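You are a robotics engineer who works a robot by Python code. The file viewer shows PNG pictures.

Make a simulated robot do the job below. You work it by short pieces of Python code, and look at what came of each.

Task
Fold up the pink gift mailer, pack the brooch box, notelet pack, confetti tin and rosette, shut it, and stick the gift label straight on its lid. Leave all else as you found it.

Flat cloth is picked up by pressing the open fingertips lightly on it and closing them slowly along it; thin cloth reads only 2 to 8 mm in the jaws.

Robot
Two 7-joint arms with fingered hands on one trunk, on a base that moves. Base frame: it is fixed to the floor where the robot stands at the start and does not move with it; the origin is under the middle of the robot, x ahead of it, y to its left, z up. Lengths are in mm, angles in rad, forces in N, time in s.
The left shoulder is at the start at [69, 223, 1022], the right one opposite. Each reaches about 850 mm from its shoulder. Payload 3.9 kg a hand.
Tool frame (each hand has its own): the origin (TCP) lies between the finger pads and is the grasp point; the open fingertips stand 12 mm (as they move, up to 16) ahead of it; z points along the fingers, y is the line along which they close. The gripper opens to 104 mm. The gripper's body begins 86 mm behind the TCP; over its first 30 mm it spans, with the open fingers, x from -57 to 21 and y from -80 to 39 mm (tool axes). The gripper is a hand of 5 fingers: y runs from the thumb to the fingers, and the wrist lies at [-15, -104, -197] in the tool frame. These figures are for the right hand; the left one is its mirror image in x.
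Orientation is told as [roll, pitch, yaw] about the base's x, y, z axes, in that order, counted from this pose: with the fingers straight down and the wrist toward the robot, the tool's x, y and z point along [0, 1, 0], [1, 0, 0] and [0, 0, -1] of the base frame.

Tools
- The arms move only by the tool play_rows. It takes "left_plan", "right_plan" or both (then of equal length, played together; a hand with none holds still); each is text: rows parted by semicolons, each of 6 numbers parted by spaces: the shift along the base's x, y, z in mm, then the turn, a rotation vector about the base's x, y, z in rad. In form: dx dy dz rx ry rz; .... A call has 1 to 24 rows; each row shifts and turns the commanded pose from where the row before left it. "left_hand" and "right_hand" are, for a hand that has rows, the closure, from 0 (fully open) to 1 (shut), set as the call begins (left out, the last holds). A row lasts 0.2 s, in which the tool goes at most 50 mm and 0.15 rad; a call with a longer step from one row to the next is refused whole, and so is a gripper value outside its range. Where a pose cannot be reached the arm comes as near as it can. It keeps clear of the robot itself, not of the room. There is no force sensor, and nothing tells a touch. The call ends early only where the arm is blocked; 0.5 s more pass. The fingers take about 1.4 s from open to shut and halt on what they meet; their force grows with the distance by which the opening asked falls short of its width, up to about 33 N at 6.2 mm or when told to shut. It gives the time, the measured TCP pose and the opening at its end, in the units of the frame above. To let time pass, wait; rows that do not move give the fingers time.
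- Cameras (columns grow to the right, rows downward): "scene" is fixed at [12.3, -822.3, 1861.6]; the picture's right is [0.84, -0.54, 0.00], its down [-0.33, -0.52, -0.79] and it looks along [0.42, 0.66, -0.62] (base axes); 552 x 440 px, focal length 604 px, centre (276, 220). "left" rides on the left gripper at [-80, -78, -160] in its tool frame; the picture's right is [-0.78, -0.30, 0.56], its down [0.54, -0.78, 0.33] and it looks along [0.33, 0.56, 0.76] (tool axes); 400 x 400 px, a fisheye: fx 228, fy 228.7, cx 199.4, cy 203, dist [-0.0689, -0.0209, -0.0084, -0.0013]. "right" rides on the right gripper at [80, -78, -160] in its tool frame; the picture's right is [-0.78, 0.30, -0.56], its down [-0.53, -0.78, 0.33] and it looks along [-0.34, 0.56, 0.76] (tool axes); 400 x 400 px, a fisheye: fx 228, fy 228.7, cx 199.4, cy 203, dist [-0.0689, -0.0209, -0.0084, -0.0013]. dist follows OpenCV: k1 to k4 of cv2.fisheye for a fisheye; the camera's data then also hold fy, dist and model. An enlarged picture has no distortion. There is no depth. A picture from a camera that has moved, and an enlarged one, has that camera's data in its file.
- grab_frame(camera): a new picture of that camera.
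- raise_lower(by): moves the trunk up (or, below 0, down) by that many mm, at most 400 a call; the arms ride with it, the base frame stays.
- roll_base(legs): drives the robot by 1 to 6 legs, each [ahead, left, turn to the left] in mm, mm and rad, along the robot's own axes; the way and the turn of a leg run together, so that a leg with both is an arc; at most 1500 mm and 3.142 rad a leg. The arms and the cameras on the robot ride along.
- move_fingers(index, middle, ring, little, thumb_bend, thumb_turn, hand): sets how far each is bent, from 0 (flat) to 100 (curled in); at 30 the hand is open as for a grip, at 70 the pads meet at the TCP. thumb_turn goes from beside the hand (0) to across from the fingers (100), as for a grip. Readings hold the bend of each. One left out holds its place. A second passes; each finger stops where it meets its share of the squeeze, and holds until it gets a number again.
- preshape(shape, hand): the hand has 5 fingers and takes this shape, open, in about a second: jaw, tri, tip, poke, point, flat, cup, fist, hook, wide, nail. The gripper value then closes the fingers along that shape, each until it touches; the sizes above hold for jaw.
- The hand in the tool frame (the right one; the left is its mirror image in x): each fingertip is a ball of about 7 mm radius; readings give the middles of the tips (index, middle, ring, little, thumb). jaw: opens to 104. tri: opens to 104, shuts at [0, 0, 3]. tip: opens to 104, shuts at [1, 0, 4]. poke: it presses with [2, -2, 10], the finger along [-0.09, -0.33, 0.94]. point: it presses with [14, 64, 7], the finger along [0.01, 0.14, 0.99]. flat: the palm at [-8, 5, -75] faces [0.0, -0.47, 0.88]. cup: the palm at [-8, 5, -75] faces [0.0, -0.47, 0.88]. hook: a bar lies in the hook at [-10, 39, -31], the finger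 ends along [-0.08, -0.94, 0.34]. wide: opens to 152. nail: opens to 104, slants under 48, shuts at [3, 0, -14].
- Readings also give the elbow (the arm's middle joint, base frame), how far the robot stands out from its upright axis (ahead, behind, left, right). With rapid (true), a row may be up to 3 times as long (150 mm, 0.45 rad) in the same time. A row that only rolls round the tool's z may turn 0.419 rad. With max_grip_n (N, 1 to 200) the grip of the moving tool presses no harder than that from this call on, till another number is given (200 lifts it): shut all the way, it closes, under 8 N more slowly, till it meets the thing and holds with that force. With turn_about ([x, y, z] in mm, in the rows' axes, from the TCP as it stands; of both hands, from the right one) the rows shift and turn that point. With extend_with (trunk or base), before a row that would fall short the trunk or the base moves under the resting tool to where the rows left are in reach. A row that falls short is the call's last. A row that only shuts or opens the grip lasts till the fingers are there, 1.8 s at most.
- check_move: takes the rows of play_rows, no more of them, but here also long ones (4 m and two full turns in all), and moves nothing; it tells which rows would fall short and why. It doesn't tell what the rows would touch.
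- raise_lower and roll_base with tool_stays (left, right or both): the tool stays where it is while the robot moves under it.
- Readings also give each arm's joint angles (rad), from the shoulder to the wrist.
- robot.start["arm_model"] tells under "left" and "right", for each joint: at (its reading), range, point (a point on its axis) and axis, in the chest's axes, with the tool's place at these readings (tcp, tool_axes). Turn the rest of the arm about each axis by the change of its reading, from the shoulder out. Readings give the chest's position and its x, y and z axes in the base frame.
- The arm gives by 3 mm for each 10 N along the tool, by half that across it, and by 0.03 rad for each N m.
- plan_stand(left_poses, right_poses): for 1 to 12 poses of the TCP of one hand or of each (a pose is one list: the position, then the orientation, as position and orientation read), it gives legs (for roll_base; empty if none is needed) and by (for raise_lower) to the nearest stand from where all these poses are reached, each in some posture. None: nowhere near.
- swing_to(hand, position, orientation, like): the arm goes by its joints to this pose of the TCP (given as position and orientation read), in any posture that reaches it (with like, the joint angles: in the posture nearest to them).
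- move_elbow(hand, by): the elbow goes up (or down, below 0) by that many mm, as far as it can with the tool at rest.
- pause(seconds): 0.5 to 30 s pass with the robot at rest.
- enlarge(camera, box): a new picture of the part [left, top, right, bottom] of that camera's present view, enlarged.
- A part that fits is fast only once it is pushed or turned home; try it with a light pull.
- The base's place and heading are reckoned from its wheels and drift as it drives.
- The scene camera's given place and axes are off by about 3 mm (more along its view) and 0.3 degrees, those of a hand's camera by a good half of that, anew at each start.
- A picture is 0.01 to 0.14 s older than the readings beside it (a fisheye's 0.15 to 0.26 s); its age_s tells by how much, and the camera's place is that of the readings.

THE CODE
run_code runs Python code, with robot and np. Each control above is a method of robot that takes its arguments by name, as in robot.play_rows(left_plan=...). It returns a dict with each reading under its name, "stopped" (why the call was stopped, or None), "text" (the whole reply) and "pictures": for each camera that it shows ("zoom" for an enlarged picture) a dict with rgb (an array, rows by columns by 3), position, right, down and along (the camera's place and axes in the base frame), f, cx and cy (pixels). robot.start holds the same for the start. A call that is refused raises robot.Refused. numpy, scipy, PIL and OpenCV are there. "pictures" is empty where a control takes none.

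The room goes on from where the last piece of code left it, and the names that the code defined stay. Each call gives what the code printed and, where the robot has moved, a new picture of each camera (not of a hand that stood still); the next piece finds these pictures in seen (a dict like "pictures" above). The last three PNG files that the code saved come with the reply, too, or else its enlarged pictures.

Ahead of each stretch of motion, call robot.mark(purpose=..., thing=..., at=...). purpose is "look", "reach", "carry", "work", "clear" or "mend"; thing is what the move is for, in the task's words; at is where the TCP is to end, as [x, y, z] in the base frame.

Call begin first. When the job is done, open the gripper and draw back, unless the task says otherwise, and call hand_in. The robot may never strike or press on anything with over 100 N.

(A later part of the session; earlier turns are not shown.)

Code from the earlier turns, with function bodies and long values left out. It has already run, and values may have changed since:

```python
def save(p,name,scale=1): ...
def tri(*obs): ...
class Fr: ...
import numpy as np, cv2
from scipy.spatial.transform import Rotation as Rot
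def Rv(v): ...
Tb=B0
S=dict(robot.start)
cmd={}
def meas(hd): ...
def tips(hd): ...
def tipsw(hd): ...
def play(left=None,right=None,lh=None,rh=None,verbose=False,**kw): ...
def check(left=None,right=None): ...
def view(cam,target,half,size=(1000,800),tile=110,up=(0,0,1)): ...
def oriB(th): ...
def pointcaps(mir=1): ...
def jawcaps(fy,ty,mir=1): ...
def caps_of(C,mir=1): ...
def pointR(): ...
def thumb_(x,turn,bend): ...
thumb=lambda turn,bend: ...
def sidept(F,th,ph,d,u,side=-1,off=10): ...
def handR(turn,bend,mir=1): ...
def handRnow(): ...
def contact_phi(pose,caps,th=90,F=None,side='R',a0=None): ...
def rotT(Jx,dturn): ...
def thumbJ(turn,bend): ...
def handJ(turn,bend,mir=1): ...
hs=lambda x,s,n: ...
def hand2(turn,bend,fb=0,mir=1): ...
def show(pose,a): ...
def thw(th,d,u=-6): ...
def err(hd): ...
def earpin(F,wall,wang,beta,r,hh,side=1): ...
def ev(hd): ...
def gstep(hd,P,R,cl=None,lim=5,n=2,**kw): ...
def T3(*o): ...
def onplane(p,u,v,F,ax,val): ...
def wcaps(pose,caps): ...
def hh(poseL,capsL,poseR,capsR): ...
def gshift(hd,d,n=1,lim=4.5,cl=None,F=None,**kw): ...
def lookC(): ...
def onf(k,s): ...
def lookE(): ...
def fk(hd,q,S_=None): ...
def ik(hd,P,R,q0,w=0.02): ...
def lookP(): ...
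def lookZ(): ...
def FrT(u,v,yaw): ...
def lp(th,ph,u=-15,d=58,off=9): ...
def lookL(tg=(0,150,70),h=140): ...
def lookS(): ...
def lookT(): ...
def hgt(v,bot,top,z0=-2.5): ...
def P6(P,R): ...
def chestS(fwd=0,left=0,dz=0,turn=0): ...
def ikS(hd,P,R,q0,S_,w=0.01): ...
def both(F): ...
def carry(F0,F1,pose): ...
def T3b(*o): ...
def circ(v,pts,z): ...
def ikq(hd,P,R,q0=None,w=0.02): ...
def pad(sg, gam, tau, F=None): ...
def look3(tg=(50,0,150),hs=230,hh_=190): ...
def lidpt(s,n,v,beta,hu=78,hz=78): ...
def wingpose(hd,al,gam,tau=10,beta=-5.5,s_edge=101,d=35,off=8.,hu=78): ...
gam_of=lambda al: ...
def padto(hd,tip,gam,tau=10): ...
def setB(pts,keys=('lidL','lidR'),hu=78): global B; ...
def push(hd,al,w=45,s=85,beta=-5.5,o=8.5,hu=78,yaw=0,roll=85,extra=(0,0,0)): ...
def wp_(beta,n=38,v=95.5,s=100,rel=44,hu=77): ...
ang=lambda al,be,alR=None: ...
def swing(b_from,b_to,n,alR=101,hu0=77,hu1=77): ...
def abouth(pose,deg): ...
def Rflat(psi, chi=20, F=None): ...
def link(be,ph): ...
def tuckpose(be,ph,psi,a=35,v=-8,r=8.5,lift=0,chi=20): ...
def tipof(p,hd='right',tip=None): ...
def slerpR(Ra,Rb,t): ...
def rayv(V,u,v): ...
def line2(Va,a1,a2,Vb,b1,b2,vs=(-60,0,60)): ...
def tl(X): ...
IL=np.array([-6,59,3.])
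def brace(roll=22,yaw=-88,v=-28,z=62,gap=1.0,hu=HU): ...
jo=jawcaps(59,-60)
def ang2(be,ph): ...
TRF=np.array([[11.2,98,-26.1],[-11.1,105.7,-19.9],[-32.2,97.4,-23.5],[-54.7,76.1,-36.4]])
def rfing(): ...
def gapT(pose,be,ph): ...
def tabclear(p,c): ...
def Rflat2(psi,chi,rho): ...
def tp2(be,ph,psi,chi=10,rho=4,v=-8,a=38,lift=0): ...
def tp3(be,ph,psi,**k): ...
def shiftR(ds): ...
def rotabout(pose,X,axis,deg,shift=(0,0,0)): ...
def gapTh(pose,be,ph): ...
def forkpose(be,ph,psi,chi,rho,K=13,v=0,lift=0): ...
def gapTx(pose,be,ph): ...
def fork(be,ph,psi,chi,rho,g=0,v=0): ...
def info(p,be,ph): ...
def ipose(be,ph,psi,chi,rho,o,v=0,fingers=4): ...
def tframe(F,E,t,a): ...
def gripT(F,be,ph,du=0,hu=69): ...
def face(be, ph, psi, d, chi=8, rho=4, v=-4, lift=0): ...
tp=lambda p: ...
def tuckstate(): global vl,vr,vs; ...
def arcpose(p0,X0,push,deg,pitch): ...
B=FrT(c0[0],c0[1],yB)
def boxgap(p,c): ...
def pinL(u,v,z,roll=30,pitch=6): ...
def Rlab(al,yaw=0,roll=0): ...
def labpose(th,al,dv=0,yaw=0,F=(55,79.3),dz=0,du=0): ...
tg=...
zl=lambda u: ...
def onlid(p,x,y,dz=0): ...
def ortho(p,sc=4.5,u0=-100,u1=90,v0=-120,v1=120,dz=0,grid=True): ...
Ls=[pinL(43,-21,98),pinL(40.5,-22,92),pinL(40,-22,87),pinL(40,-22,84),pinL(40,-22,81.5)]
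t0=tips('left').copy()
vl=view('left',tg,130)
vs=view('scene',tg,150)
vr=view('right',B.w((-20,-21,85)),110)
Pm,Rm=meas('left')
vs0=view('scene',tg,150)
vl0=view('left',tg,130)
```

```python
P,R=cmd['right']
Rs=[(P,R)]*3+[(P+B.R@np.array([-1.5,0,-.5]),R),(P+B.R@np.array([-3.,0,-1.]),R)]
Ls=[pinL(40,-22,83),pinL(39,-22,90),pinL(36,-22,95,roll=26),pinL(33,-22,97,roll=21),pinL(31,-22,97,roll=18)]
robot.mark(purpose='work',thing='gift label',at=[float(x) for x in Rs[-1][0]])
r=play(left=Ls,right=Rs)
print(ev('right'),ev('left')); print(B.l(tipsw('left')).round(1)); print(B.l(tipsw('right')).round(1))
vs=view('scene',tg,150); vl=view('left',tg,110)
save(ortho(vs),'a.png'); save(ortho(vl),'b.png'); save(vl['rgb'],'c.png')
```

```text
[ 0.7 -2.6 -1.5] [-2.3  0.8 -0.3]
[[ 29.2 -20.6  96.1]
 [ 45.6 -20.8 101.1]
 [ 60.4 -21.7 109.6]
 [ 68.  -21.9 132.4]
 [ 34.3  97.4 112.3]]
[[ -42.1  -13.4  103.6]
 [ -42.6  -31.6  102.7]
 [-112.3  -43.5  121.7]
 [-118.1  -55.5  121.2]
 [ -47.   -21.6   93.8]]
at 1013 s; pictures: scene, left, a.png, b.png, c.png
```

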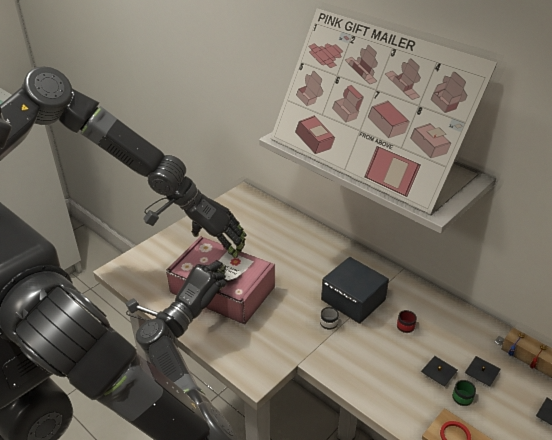

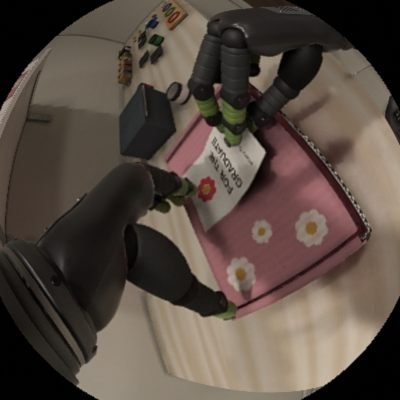

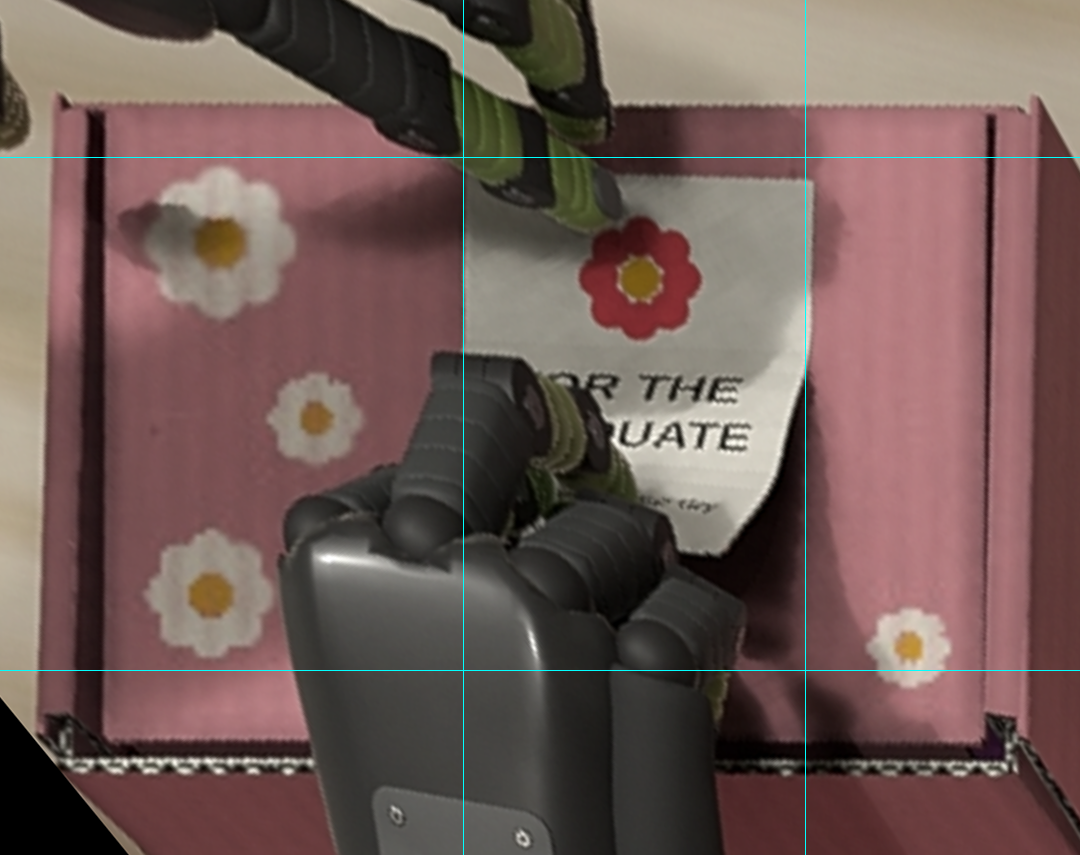

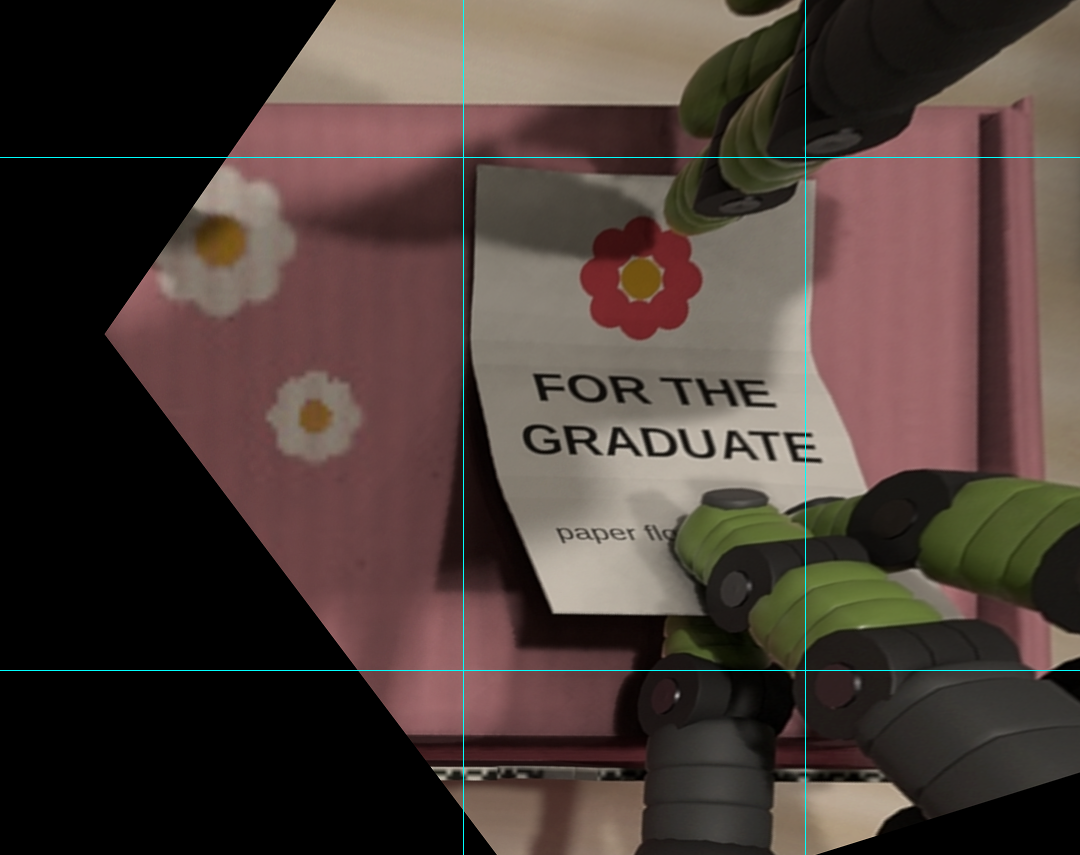

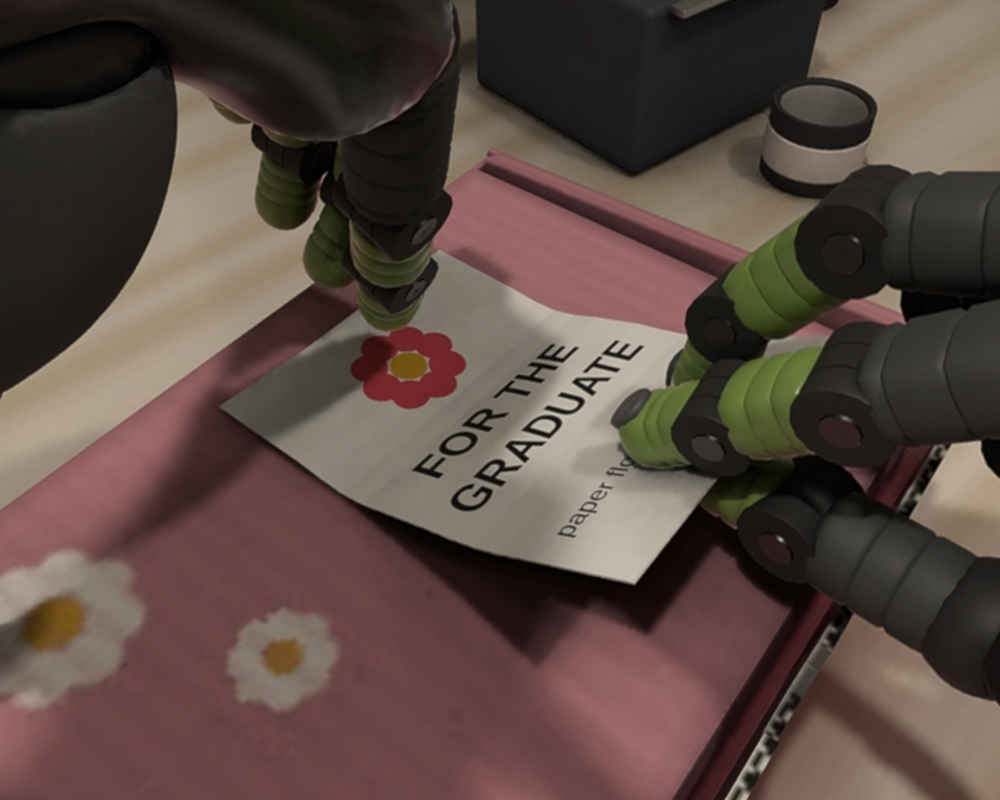

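```python
vr=view('right',B.w((20,-15,82)),65); save(vr['rgb'],'a.png')
v2=view('left',B.w((25,10,80)),45); save(v2['rgb'],'b.png')
print(TRF); print(S['right_bend'],S['left_bend'],S['right_finger_gap'])
print(Tb.l(np.array(S['right_elbow'])),Tb.l(np.array(S['left_elbow'])))
```

```text
[[ 11.2  98.  -26.1]
 [-11.1 105.7 -19.9]
 [-32.2  97.4 -23.5]
 [-54.7  76.1 -36.4]]
[69.0, 70.0, 100.0, 100.0, 70.0, 100.0] [30.0, 30.0, 30.0, 30.0, 34.0, 97.0] 0.2
[-344.9 -338.7  150.6] [-154.   317.8  493.7]
at 1013 s; pictures: a.png, b.png
```

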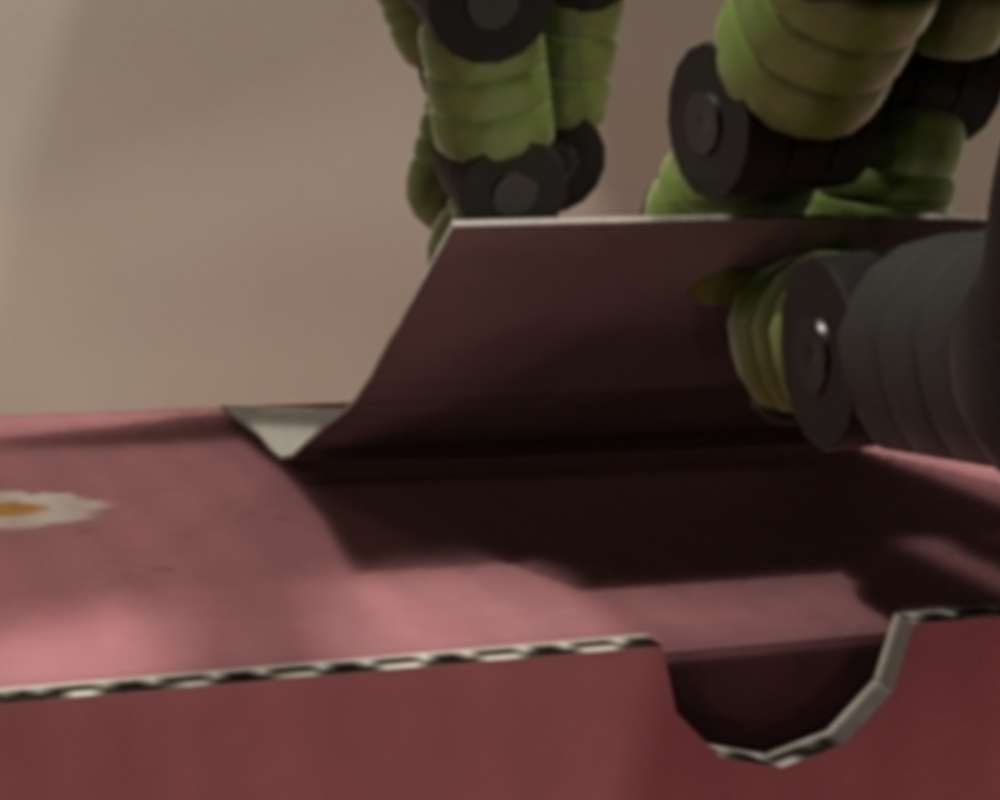

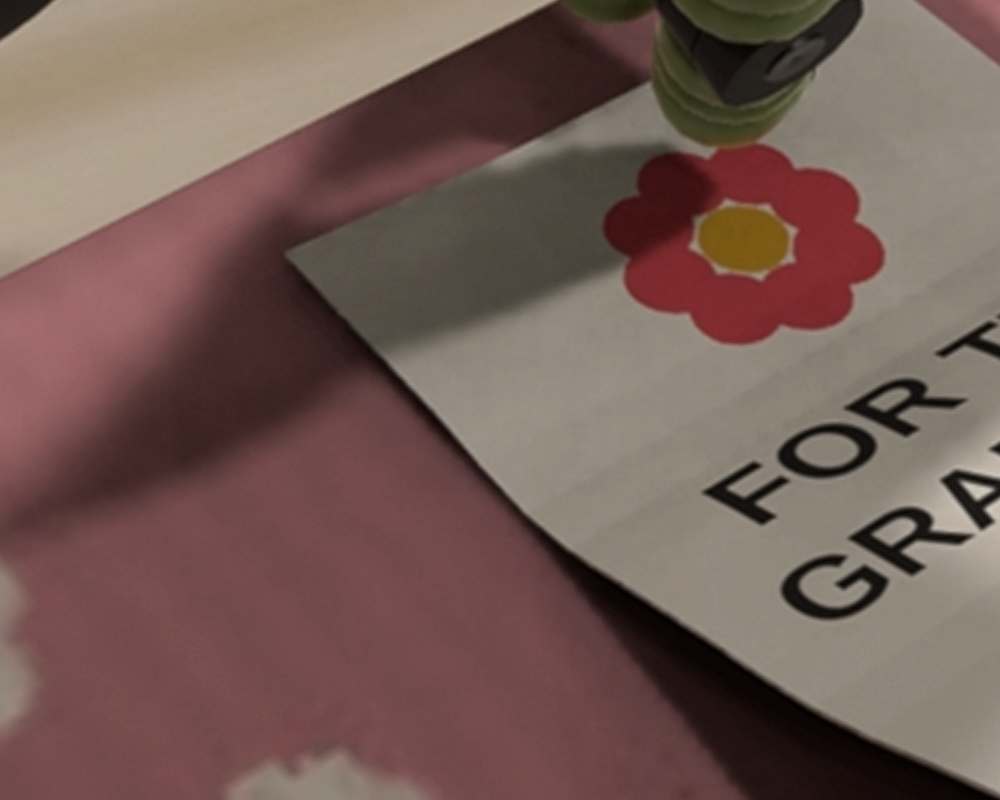

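```python
du0,dv0=-2.4,-0.7
def prs(uc,v,h,roll=5):
    u=uc-8.5; return pinL(u+du0,v+dv0,zl(u)+5.2+h,roll=roll)
Ls=[pinL(28,-16,96,roll=14),prs(33.5,-7,9,9),prs(33.5,-2.5,5),prs(33.5,-2,0),prs(33.5,-2,-3),prs(33.5,-2,-5.3)]
P,R=cmd['right']
Rs=[(P+B.R@np.array([a,0,b]),R) for a,b in [(0,.7),(0,1.5),(0,2),(0,2),(0,2),(-2,2),(-8,2),(-16,2),(-26,4),(-38,8),(-46,12)]]
Ls+= [Ls[-1]]*(len(Rs)-len(Ls))
c=check(left=Ls,right=Rs); print(c['text'][:60],[boxgap(p,jo) for p in Ls[:6]])
print(B.l(Ls[-1][0]+t0@Ls[-1][1].T).round(1))
if 'every row' in c['text']:
    robot.mark(purpose='work',thing='gift label',at=[float(x) for x in Ls[-1][0]])
    r=play(left=Ls,right=Rs,rh=0.88)
    print(ev('right'),ev('left')); print(B.l(tipsw('left')).round(1)); print((tips('left')-t0).round(1)); print(B.l(tipsw('right')).round(1))
    vs=view('scene',tg,150); vl=view('left',tg,110); vr=view('right',B.w((-20,-21,80)),90)
    save(ortho(vs),'a.png'); save(vl['rgb'],'b.png'); save(vr['rgb'],'c.png')
```

```text
every row is in reach
left fingertips at the last pose, as now bent (base frame): [[503.0, 174.0, 861.0], [518.0, 181.0, 861.0], [533.0, 189.0, 866.0], [545.0, 194.0, 887.0], [454.0, 281.0, 876.0]]
right fingertips at the last pose, as now bent (base frame): [[412.0, 111.0, 900.0], [420.0, 95.0, 900.0], [364.0, 51.0, 918.0], [365.0, 38.0, 918.0], [410.0, 102.0, 891.0]]
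every row is in reach
left fingertips at the last pose, as n [(10, 2), (6, 2), (2, 2), (-3, 2), (-6, 2), (-7, 2)]
[[ 22.4  -2.   78.7]
 [ 39.6  -2.8  78.7]
 [ 56.   -3.8  83.5]
 [ 68.6  -4.2 104. ]
 [ 31.6 115.3  92.9]]
[ 1.  -1.7 -0.5] [-1.3 -3.4  4.4]
[[ 20.2  -5.7  82.9]
 [ 37.3  -6.6  85.6]
 [ 53.6  -7.   88.9]
 [ 66.2  -7.1 109.4]
 [ 29.9 112.4  96.4]]
[[ 0.1  0.7  1.1]
 [ 0.2  0.5 -1.6]
 [ 0.   0.   0. ]
 [ 0.   0.   0. ]
 [ 0.   0.   0. ]]
[[ -82.7  -16.3  126.6]
 [ -85.2  -33.1  123.1]
 [-147.9  -43.   127.7]
 [-156.7  -53.6  128. ]
 [ -97.2  -19.2   98.5]]
at 1016 s; pictures: scene, right, left, a.png, b.png, c.png
```

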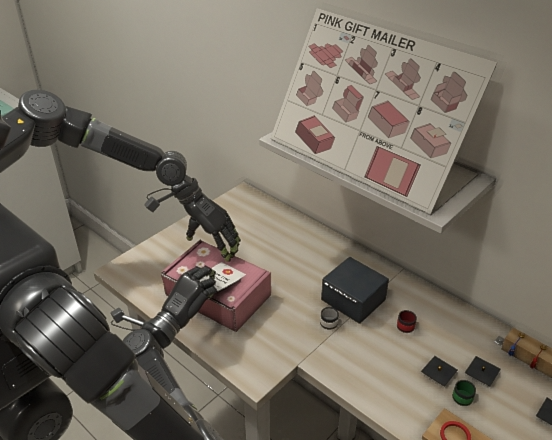

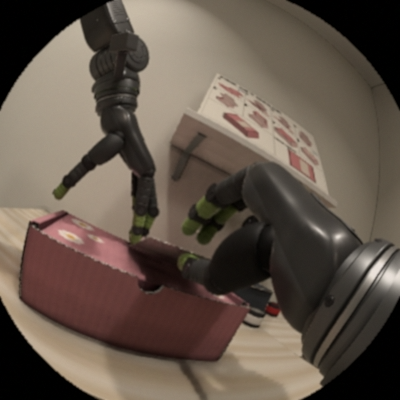

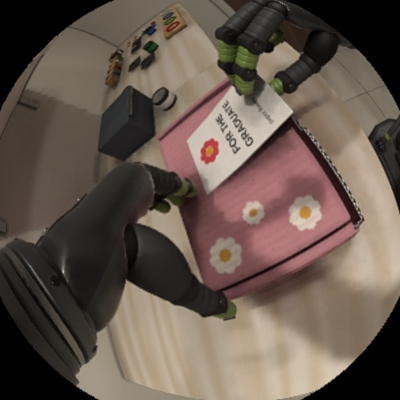

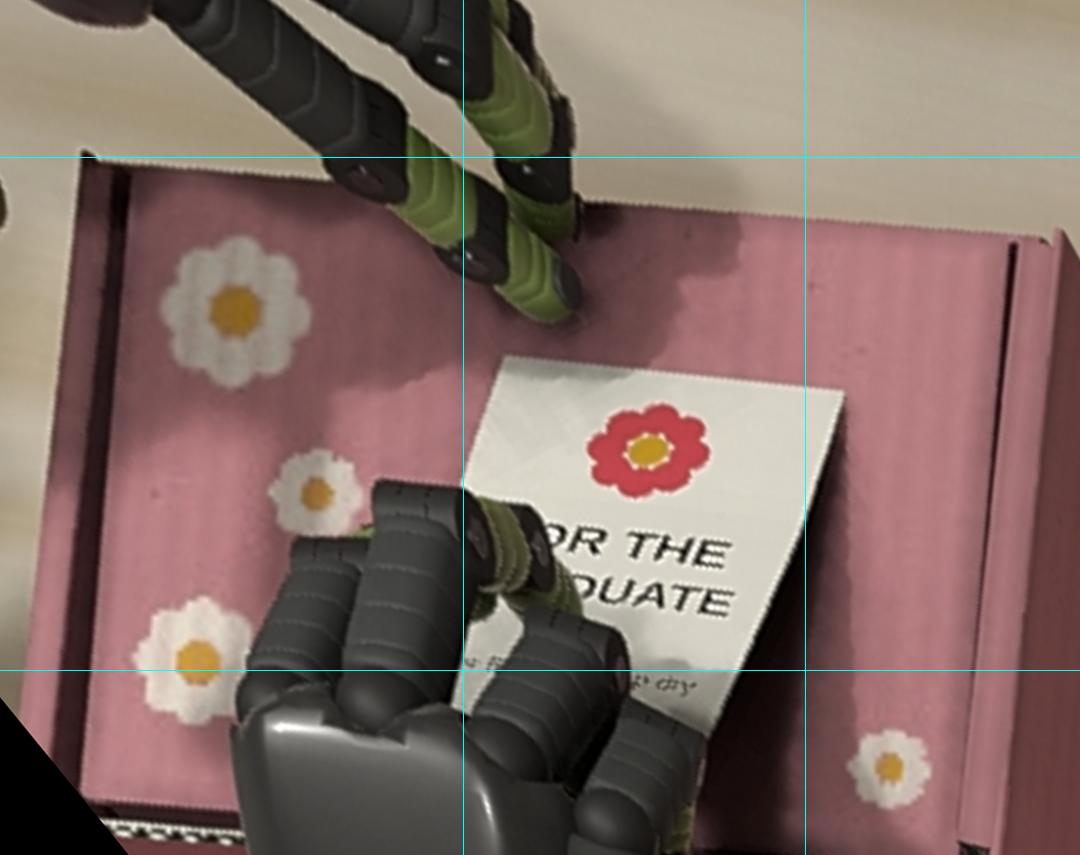

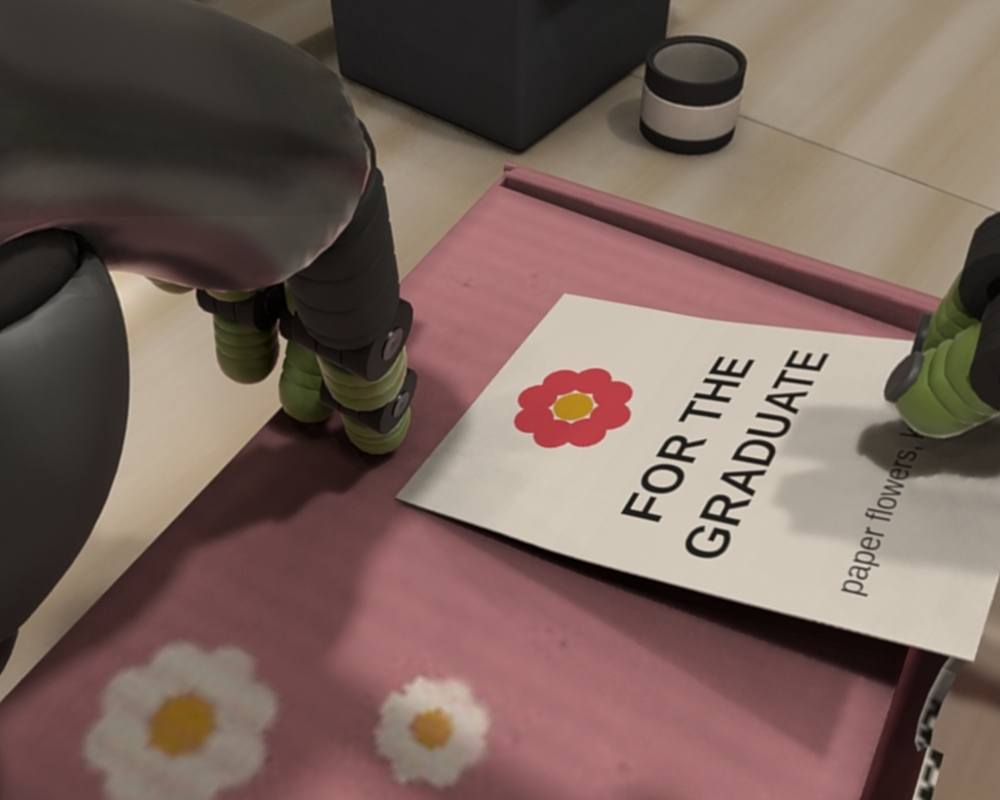

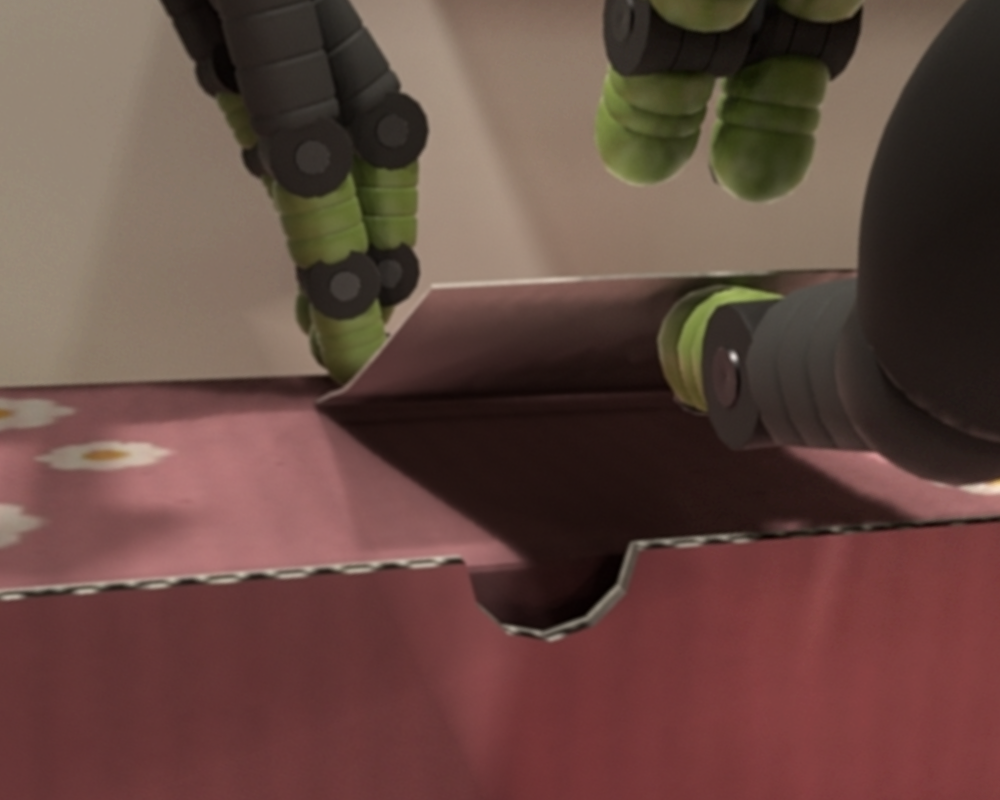

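```python
th=tipsw('right')[4]
v1=view('right',th,40); v2=view('left',th+np.array([0,0,-5.]),60); vs=view('scene',B.w((-25,-5,70)),160)
save(v1['rgb'],'a.png'); save(v2['rgb'],'b.png'); save(vs['rgb'],'c.png')
print(S['right_bend'],S['right_finger_gap'],tips('right'))
```

```text
[65.0, 65.0, 95.0, 96.0, 63.0, 100.0] 14.9 [[  7.6  14.1   4.4]
 [ -9.6  12.6   4.1]
 [-24.6  -7.1 -54.5]
 [-35.8  -8.7 -62.4]
 [ -0.3 -16.6   3. ]]
at 1016 s; pictures: a.png, b.png, c.png
```

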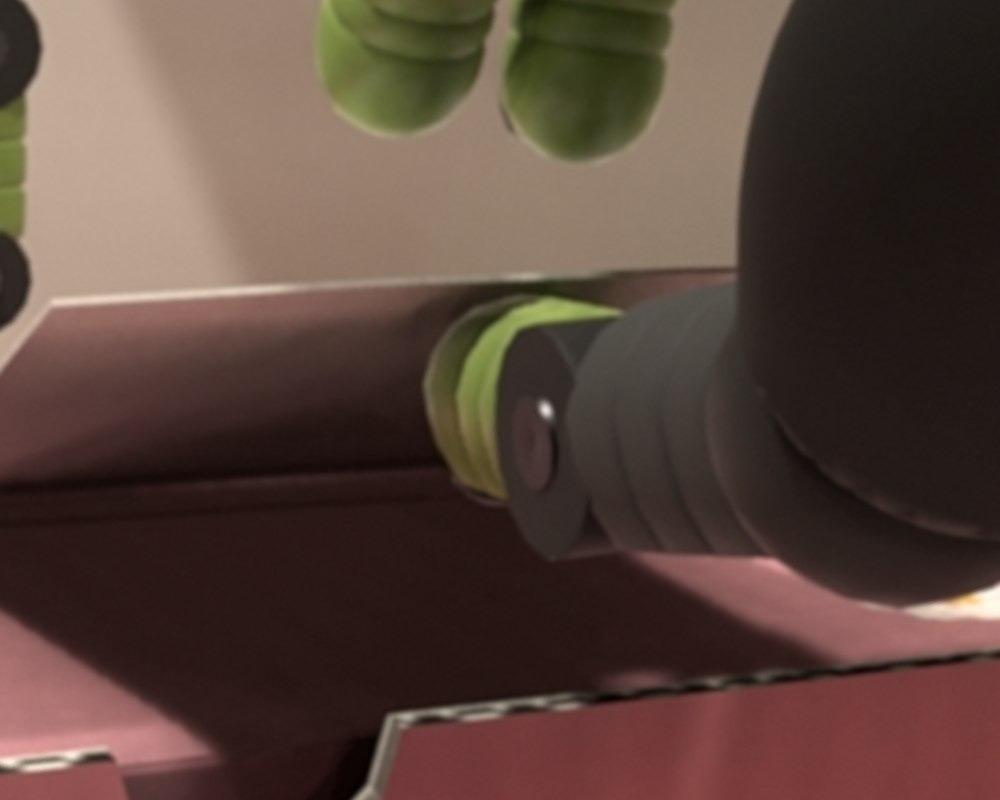

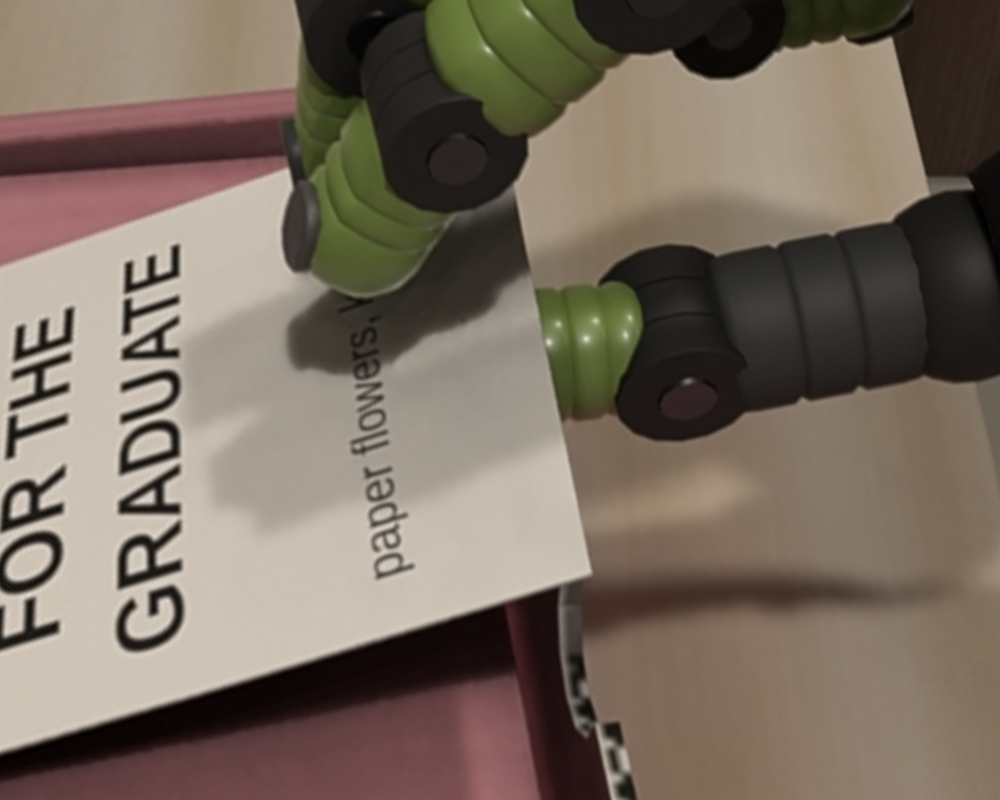

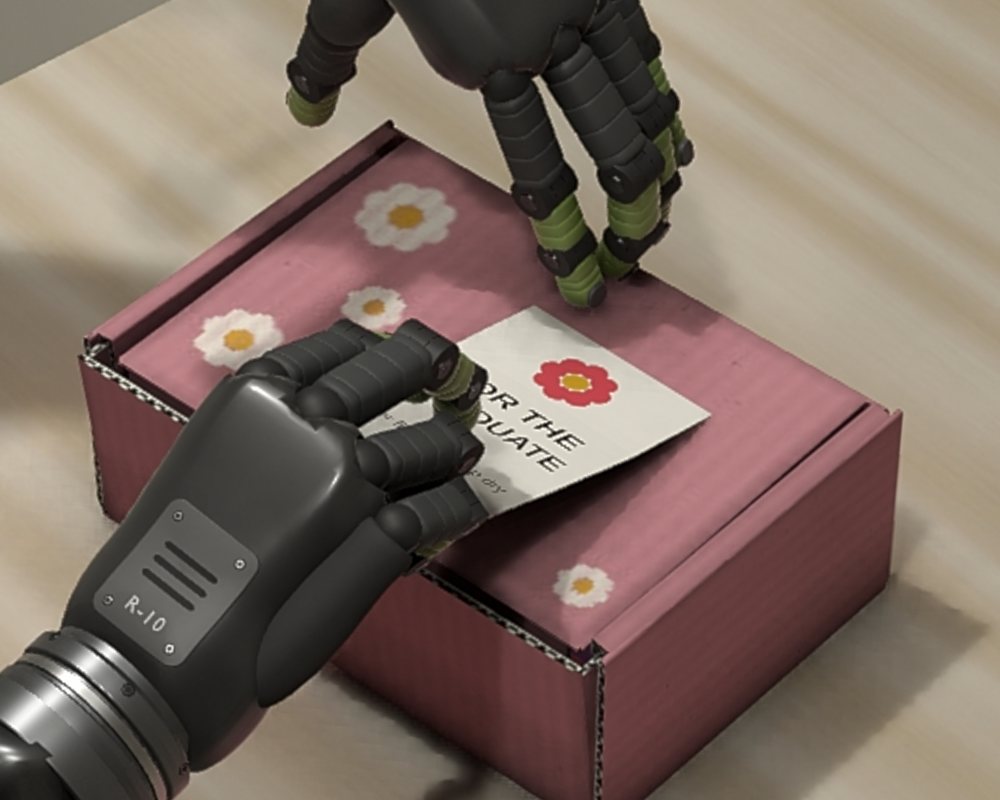

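```python
X,res=tri((v1,533,442),(v2,688,398)); Pm,Rm=meas('right'); IPt=(X-Pm)@Rm; print('IP disc',B.l(X).round(1),res,IPt.round(1))
print('disc bottom',onplane(v1,553,559,B,1,B.l(X)[1]), 'disc top',onplane(v1,545,322,B,1,B.l(X)[1]))
print('near-left corner',T3((v1,50,301),(v2,591,575)))
Bold=B
ref=np.array([(38.3,72.3),(-0.6,51.1),(-39.3,74.4),(-51.0,-80.8),(71.5,108.1),(71.9,-109)])
obs=np.array([onplane(vs,x,y,B,2,z)[:2] for x,y,z in [(405,216,78.6),(374,307,77.4),(238,340,76.3),(583,585,75.9),(390,121,78.7),(902,410,78)]])
def fit2(ref,obs):
    a,b=ref.mean(0),obs.mean(0); H=(ref-a).T@(obs-b); ang=np.arctan2(H[0,1]-H[1,0],H[0,0]+H[1,1]); c,s=np.cos(ang),np.sin(ang); M=np.array([[c,-s],[s,c]]); t=b-M@a
    return t,np.degrees(ang),(ref@M.T+t-obs).round(1)
t,ang,rs=fit2(ref,obs); print(t,ang,rs.tolist())
for a,b in [(0,2),(-8,2),(-16,2),(-26,4),(-38,8),(-46,12)]:
    print(a,(B.l(X)+np.array([a+46,0,b-12])).round(1))
```

```text
IP disc [-117.6  -10.3   98.2] [0.1, 0.1] [  6.5 -26.5 -15.7]
disc bottom [-120.6  -10.3   90.4] disc top [-119.4  -10.3  107. ]
near-left corner (array([-97.6,  18.3, 107.8]), array([0.3, 0.3]))
[-23.6  -1.3] -4.347458970929208 [[-0.4, 0.1], [-0.1, 0.3], [0.7, 0.2], [0.6, 0.0], [-0.5, -0.4], [-0.3, -0.2]]
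0 [-71.6 -10.3  88.2]
-8 [-79.6 -10.3  88.2]
-16 [-87.6 -10.3  88.2]
-26 [-97.6 -10.3  90.2]
-38 [-109.6  -10.3   94.2]
-46 [-117.6  -10.3   98.2]
at 1016 s; pictures: none, as the robot has not moved
```

```python
def moveB(t,ang):
    global B
    o=B.w((t[0],t[1],0)); B=Fr(o[0],o[1],B.a+np.radians(ang),783)
NLw=B.w((-97.6,18.3,107.8))
moveB(t,ang); du0=dv0=0
print('B in Tb',Tb.l(B.w((0,0,0))).round(1),np.degrees(B.a-Tb.a))
print('FL',onlid(vs,534,306),onlid(vl,397,497),'FR',onlid(vs,712,414),onlid(vl,564,294),'NL',B.l(NLw).round(1))
print(B.l(tipsw('right')).round(1)); print(B.l(tipsw('left')).round(1))
Pm,Rm=meas('right'); print('NL tool',((NLw-Pm)@Rm).round(1))
Pm,Rm=meas('left'); print('L rot err',(Rot.from_matrix(Rm@cmd['left'][1].T).as_rotvec()@B.R*1000).round(1))
save(ortho(vs),'a.png'); save(ortho(vl),'b.png')
```

```text
B in Tb [10.   5.9  1. ] 9.117541029070793
FL [33.  11.  78.5] [33.6 11.6 78.5] FR [ 31.1 -64.6  78.4] [ 31.4 -63.3  78.4] NL [-75.3  13.9 107.8]
[[ -57.8  -19.5  126.6]
 [ -59.   -36.4  123.1]
 [-120.8  -51.   127.7]
 [-128.8  -62.3  128. ]
 [ -72.   -23.5   98.5]]
[[ 44.   -1.1  82.9]
 [ 61.1  -0.7  85.6]
 [ 77.5   0.1  88.9]
 [ 90.    1.  109.4]
 [ 44.8 117.4  96.4]]
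NL tool [ 37.9 -14.3  -2.3]
L rot err [-16.2  -3.   -6.8]
at 1016 s; pictures: a.png, b.png
```

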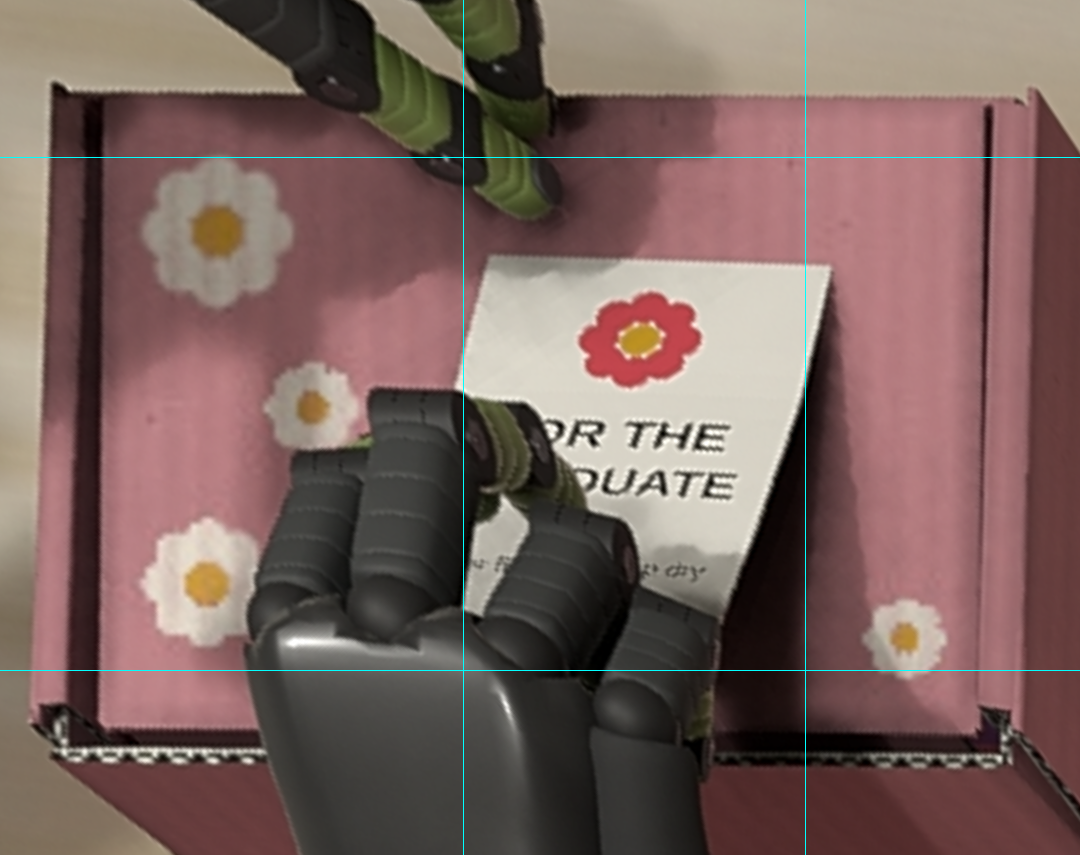

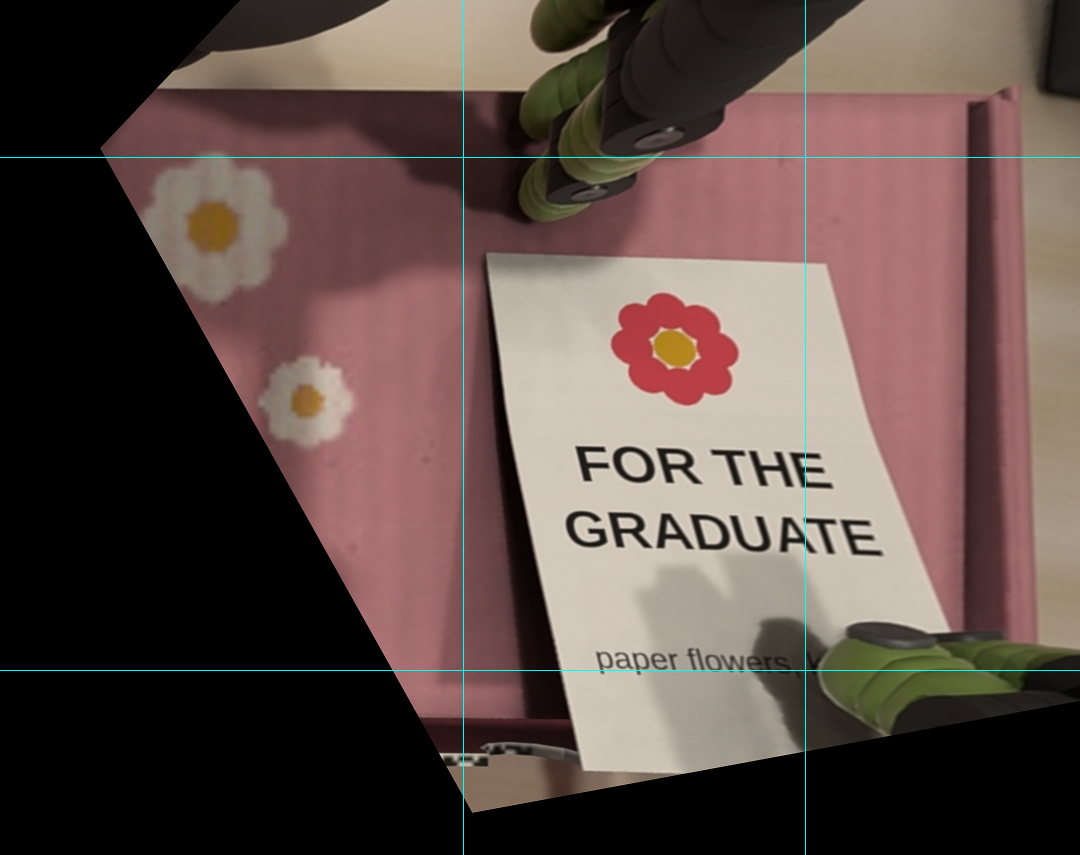

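```python
P,R=cmd['right']
Nm2=np.array([0.,-1.4,-6.2]); R2=Rv([0,0,np.radians(1.5)])@R
Pt=B.w((-53.5,-21,105.5))-R2@Nm2
robot.mark(purpose='mend',thing='gift label',at=[float(x) for x in Pt])
c0=S['clock']
r=play(right=[(P,R)],rh=1,max_grip_n=4); print(S['clock']-c0,S['right_finger_gap'],S['right_bend'])
v2=view('left',tipsw('right')[4],70); save(v2['rgb'],'b.png')
Pm,Rm=meas('right'); print(B.l(Pm+Rm@Nm2).round(1),B.l(tipsw('right')).round(1))
```

```text
1.2000000000000455 0.2 [70.0, 70.0, 97.0, 98.0, 70.0, 100.0]
[-74.2 -25.4 115.9] [[ -62.5  -17.5  118.9]
 [ -62.4  -35.1  116.8]
 [-124.   -51.3  128.9]
 [-130.9  -62.1  129.1]
 [ -68.1  -24.   107.5]]
at 1018 s; pictures: scene, right, b.png
```

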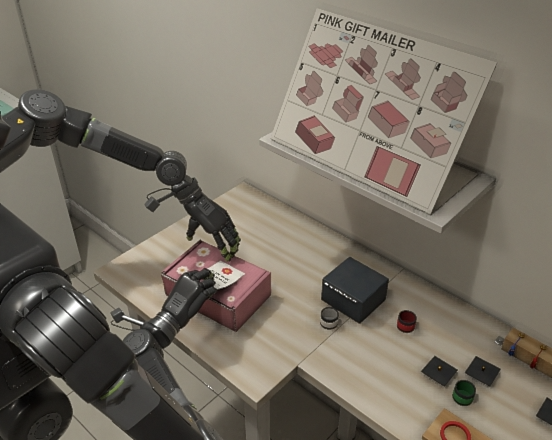

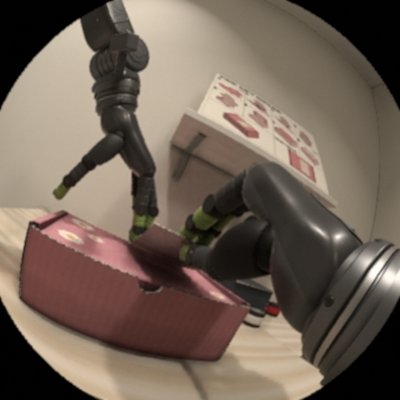

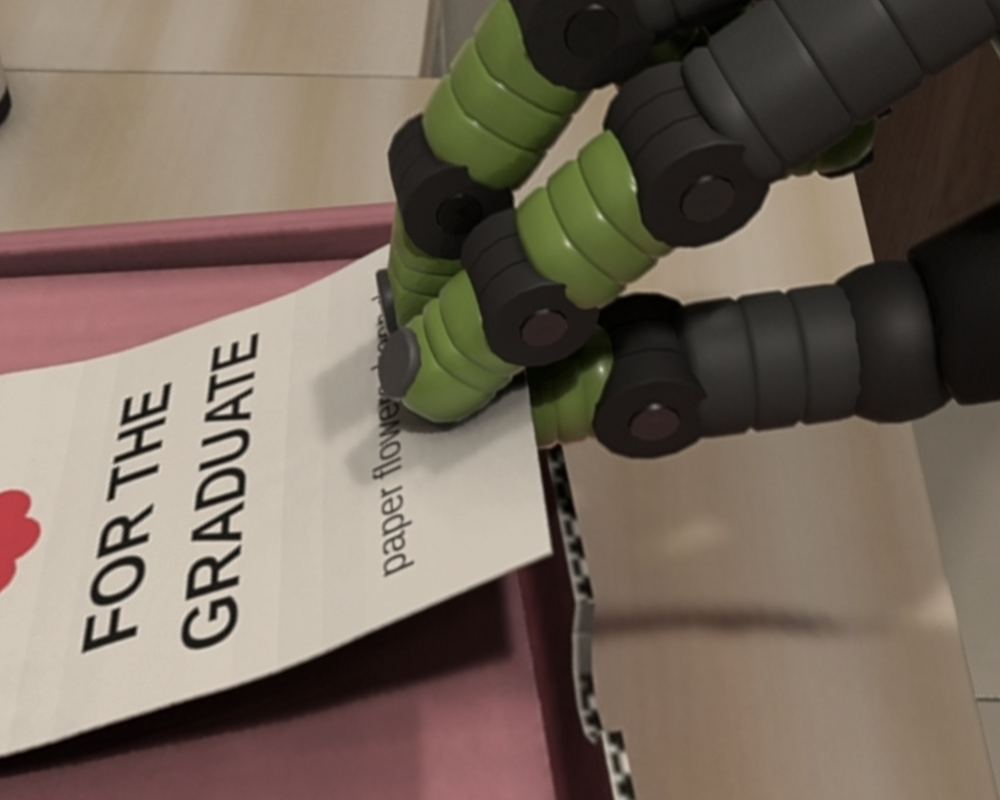

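```python
vs=view('scene',B.w((0,-10,75)),150); vl=view('left',B.w((-10,-21,85)),110); vr=view('right',B.w((-30,-21,90)),90)
save(ortho(vs),'a.png'); save(ortho(vl),'b.png'); save(vr['rgb'],'c.png')
```

```text
at 1018 s; pictures: a.png, b.png, c.png
```

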